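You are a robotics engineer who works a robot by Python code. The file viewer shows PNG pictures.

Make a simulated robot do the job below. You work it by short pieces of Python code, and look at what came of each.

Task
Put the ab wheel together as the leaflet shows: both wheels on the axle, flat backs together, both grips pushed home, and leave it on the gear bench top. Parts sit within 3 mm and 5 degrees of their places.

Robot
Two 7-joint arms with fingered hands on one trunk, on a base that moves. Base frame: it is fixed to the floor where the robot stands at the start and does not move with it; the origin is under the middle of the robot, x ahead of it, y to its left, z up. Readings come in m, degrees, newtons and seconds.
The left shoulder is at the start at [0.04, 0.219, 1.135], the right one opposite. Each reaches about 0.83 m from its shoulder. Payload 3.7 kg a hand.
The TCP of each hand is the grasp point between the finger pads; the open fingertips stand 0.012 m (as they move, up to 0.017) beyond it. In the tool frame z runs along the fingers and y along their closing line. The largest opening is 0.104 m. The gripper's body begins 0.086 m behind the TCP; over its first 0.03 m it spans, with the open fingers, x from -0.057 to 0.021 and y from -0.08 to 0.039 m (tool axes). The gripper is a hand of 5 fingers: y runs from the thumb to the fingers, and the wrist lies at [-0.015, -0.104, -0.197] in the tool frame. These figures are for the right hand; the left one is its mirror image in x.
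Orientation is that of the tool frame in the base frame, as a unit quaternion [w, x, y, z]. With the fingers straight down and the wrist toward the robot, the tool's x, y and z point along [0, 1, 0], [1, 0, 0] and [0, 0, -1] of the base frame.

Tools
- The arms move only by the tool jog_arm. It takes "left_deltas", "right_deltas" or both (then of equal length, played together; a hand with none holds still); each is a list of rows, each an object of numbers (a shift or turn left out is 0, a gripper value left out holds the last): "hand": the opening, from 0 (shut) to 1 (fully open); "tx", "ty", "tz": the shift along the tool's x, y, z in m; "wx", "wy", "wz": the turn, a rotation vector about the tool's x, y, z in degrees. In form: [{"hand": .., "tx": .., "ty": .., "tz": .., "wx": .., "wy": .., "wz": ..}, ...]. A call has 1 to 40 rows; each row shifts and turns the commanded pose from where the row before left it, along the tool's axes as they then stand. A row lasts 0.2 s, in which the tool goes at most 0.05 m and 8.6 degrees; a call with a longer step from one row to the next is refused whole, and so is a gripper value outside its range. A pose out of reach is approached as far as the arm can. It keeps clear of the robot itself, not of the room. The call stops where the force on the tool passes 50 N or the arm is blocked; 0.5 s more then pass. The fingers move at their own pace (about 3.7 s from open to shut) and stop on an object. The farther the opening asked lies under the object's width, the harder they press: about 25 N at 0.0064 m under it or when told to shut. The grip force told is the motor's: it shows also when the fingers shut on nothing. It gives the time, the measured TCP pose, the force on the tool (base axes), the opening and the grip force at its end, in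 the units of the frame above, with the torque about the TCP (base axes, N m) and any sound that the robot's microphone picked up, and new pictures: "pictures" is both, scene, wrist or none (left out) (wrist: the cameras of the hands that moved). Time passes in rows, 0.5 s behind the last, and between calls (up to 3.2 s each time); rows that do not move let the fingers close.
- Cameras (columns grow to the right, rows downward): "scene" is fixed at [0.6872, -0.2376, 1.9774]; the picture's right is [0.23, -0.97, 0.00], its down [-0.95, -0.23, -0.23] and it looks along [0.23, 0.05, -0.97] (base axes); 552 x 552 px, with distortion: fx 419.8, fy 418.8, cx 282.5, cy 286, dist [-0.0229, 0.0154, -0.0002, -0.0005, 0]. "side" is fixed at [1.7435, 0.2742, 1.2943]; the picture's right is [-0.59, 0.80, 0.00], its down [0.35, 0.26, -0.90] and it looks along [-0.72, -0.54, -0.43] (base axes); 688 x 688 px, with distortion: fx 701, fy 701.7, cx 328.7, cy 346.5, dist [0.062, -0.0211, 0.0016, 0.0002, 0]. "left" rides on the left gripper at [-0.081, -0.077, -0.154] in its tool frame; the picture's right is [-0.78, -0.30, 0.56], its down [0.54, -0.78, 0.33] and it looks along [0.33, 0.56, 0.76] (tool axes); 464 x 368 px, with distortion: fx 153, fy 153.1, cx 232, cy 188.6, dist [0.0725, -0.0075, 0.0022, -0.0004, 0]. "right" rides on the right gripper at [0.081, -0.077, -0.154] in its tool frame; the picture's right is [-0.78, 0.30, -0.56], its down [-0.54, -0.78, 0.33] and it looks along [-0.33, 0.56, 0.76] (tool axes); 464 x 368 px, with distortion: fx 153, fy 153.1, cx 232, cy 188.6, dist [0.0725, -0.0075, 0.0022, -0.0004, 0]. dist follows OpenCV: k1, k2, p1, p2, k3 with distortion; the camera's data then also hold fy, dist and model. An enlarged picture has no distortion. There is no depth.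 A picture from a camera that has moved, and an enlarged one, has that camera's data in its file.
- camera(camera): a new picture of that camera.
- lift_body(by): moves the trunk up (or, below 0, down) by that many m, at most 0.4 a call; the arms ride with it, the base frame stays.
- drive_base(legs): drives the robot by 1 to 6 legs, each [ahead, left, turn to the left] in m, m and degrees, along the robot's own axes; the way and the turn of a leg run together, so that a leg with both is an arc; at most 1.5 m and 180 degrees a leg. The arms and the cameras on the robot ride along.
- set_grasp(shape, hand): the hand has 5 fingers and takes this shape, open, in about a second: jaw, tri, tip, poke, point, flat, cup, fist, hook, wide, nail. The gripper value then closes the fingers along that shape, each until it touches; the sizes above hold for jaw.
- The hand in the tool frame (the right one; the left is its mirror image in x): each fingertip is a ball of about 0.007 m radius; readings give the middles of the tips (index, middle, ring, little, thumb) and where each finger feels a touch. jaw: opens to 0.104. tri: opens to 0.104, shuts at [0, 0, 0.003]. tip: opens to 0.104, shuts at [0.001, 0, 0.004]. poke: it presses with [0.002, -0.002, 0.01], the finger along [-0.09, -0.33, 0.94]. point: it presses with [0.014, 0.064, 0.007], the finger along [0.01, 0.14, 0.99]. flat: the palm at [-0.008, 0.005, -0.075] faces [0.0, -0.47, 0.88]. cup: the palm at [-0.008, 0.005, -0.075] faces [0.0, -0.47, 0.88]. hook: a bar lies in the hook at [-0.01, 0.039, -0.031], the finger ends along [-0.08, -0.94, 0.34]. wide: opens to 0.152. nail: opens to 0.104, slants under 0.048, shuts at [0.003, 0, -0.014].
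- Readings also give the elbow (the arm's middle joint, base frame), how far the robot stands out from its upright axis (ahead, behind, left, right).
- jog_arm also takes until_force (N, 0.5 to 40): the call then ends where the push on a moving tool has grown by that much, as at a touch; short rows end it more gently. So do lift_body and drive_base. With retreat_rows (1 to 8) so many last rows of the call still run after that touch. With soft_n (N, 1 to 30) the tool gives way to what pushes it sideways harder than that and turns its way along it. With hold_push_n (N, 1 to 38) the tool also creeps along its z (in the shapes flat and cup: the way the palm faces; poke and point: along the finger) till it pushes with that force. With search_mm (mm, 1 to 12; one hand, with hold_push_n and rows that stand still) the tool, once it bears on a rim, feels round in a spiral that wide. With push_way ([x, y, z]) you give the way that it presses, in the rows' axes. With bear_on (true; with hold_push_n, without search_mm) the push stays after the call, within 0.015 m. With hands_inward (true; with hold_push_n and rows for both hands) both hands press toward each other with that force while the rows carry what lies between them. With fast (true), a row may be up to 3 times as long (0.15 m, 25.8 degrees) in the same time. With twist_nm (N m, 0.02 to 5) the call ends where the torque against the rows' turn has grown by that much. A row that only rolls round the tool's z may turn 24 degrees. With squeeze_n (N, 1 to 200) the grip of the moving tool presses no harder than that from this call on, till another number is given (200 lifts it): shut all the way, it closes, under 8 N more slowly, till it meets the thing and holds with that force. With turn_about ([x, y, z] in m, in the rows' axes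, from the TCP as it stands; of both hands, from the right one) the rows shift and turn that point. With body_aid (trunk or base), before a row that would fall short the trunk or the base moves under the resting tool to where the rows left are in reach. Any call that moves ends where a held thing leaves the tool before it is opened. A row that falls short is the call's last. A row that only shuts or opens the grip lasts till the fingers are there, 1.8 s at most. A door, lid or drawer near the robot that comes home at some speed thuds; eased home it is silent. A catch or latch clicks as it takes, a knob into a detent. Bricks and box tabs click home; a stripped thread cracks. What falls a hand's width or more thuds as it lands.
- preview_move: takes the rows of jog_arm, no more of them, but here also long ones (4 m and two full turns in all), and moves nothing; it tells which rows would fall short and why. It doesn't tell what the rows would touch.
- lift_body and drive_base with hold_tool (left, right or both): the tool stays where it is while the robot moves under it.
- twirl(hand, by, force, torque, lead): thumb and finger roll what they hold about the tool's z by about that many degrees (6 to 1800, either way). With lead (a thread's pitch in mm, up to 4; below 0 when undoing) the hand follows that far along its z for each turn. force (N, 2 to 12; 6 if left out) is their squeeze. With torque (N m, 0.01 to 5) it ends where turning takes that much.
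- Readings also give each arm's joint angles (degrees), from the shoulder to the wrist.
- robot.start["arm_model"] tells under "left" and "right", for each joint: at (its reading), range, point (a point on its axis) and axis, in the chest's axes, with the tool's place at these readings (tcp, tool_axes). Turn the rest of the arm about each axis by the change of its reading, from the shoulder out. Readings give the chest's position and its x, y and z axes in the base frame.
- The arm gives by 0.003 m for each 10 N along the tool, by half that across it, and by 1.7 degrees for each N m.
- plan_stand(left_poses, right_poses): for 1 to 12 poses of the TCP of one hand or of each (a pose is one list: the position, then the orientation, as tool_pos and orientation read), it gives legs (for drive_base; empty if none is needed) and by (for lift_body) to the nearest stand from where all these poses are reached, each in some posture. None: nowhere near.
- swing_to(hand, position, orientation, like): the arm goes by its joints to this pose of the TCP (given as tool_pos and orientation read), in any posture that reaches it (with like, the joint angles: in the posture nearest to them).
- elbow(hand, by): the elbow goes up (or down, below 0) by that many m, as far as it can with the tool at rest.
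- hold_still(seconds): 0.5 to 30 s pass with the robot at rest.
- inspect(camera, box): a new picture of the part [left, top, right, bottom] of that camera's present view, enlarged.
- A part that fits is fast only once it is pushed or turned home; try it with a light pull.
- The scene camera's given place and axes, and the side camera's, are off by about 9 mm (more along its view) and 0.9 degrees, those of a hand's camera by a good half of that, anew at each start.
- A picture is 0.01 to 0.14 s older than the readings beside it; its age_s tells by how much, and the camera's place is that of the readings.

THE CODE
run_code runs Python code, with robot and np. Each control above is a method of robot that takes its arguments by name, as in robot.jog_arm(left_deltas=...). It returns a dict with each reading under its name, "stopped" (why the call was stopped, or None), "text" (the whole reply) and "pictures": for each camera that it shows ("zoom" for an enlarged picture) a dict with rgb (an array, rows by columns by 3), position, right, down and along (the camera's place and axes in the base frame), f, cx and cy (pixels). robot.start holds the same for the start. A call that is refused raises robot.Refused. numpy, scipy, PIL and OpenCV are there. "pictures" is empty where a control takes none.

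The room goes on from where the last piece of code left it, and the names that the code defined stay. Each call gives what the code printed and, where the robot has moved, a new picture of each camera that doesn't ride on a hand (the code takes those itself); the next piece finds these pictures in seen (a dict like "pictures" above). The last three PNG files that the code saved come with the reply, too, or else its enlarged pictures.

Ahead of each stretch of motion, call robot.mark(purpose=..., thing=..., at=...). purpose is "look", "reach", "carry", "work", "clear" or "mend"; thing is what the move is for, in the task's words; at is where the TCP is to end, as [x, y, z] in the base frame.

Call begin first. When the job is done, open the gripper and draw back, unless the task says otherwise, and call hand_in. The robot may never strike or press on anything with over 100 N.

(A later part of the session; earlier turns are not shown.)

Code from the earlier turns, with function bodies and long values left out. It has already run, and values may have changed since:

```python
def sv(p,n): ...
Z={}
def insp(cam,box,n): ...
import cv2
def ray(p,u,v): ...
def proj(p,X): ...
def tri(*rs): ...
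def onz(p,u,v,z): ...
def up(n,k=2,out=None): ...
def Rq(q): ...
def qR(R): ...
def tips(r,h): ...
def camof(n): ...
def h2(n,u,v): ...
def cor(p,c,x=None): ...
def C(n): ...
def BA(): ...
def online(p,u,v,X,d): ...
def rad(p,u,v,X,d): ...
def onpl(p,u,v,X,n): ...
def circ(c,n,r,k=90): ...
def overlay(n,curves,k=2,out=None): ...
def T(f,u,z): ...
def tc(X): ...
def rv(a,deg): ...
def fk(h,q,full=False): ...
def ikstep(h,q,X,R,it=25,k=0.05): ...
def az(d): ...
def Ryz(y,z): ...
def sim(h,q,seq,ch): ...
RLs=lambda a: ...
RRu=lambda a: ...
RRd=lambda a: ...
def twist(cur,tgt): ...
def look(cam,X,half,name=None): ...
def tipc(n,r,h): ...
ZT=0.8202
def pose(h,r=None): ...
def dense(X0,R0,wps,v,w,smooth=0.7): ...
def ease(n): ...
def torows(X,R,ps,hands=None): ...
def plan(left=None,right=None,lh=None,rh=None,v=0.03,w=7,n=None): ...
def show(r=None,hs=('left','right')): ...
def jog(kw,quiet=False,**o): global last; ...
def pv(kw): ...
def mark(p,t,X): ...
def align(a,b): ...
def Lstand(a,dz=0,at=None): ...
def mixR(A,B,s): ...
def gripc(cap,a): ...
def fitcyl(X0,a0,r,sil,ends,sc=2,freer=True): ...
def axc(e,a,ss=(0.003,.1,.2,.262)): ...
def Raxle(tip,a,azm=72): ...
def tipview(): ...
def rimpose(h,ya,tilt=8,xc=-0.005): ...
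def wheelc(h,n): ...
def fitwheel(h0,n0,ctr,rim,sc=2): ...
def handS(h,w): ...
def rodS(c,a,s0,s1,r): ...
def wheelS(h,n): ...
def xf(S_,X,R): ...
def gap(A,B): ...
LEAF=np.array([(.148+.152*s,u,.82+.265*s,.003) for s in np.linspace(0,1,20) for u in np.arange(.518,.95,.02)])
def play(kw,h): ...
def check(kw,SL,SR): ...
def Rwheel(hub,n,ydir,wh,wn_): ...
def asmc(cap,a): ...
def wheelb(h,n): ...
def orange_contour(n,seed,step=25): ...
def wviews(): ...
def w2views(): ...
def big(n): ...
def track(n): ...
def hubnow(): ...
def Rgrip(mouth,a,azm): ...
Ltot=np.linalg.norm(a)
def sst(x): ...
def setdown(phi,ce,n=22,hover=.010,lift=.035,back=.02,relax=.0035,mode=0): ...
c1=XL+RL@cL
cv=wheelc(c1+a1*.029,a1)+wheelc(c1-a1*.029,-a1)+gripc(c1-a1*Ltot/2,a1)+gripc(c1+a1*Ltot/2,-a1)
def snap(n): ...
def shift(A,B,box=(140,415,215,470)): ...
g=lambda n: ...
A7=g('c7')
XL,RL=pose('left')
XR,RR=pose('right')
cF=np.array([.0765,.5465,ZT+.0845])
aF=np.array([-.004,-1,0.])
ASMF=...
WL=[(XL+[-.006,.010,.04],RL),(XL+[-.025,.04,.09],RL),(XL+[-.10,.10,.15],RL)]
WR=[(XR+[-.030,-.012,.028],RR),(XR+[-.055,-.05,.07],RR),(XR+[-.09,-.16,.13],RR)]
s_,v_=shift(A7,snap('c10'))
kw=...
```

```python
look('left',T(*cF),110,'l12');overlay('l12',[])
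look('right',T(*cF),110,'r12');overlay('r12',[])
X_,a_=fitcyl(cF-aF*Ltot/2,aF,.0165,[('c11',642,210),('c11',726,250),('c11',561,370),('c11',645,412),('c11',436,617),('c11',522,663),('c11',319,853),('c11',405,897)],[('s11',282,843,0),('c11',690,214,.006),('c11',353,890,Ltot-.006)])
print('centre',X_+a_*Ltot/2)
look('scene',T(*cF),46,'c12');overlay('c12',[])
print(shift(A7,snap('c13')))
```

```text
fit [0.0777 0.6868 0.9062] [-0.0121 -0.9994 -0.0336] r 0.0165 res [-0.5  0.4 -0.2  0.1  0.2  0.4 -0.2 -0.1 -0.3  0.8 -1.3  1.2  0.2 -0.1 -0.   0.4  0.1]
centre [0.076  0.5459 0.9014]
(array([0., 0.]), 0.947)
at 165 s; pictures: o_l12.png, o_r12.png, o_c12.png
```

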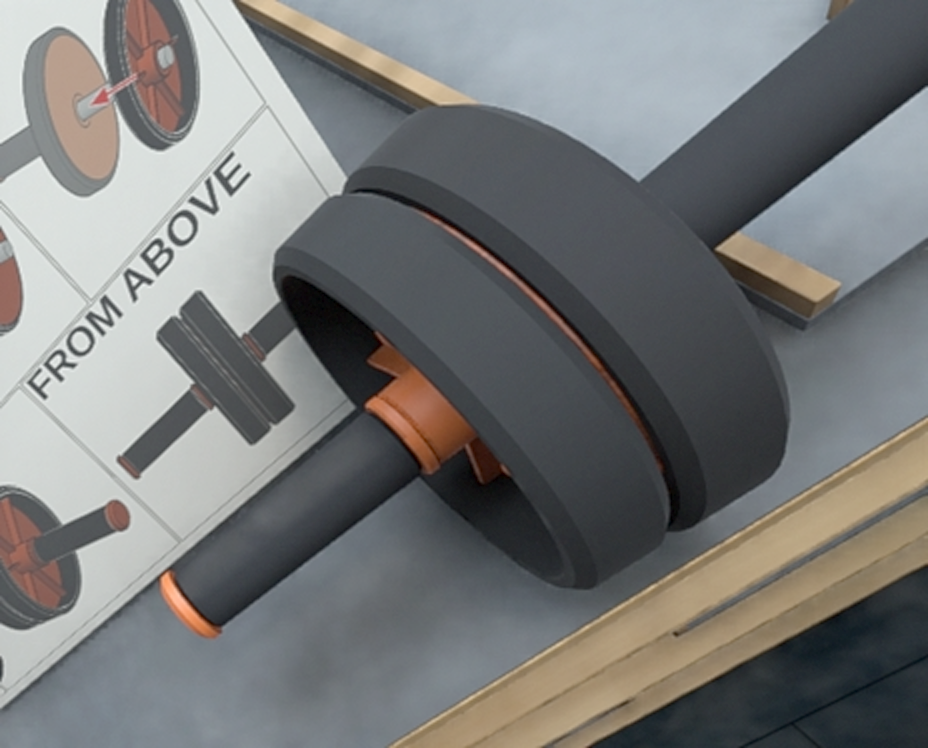

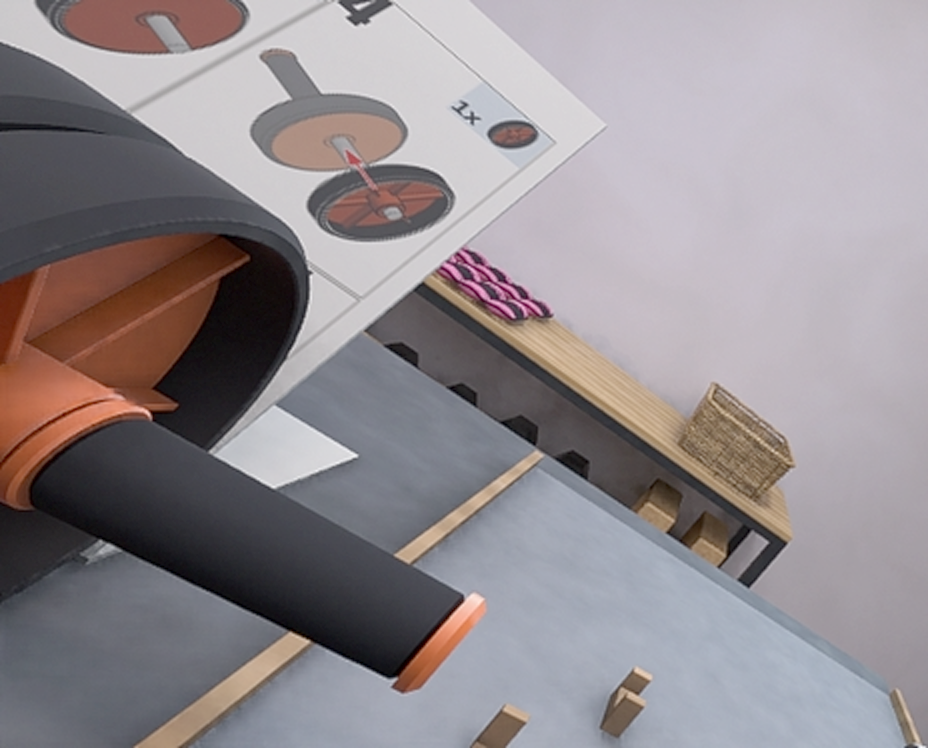

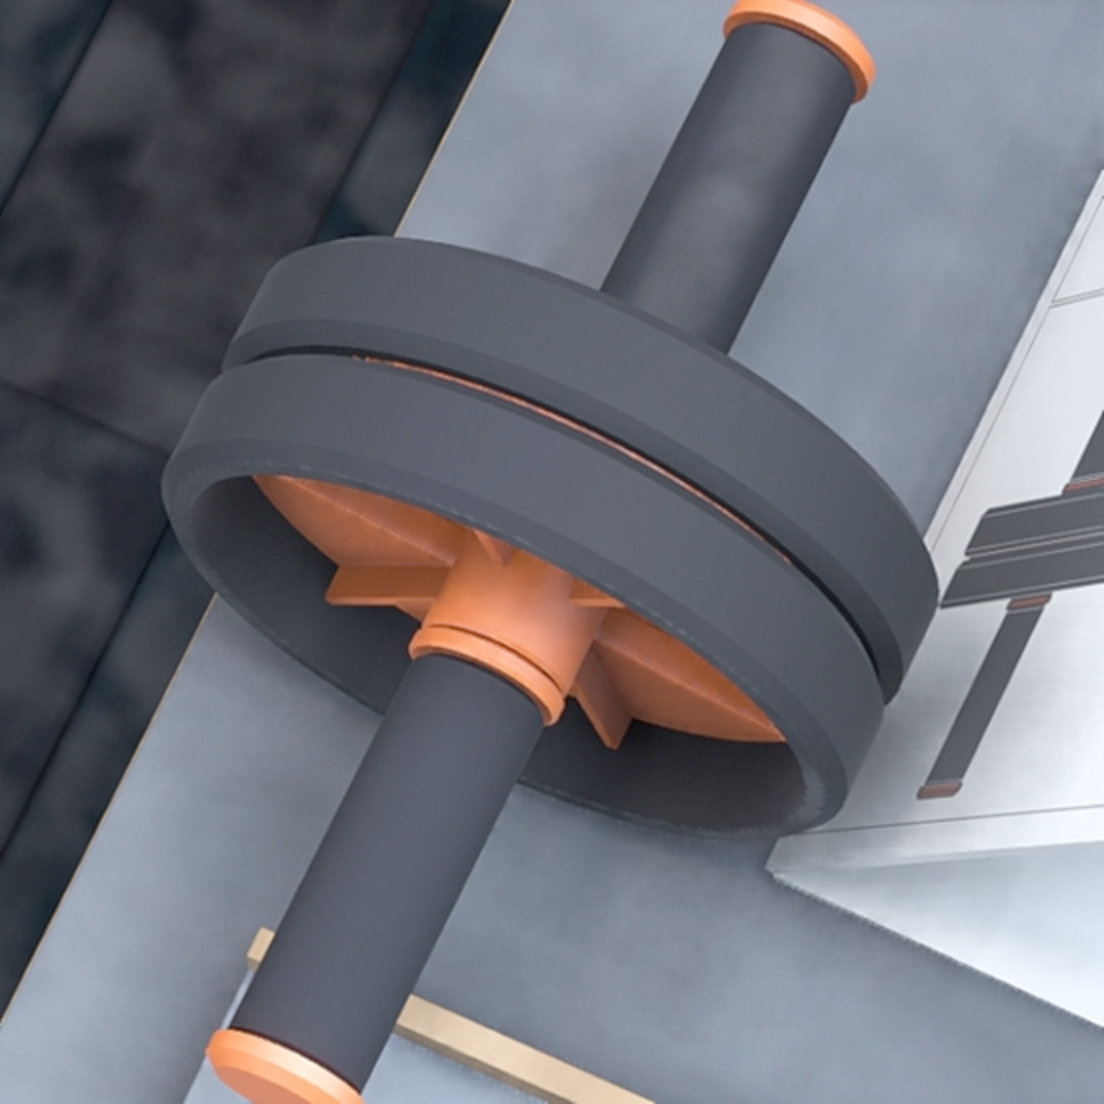

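Request:
hand_in()

```text
Handed in.
```

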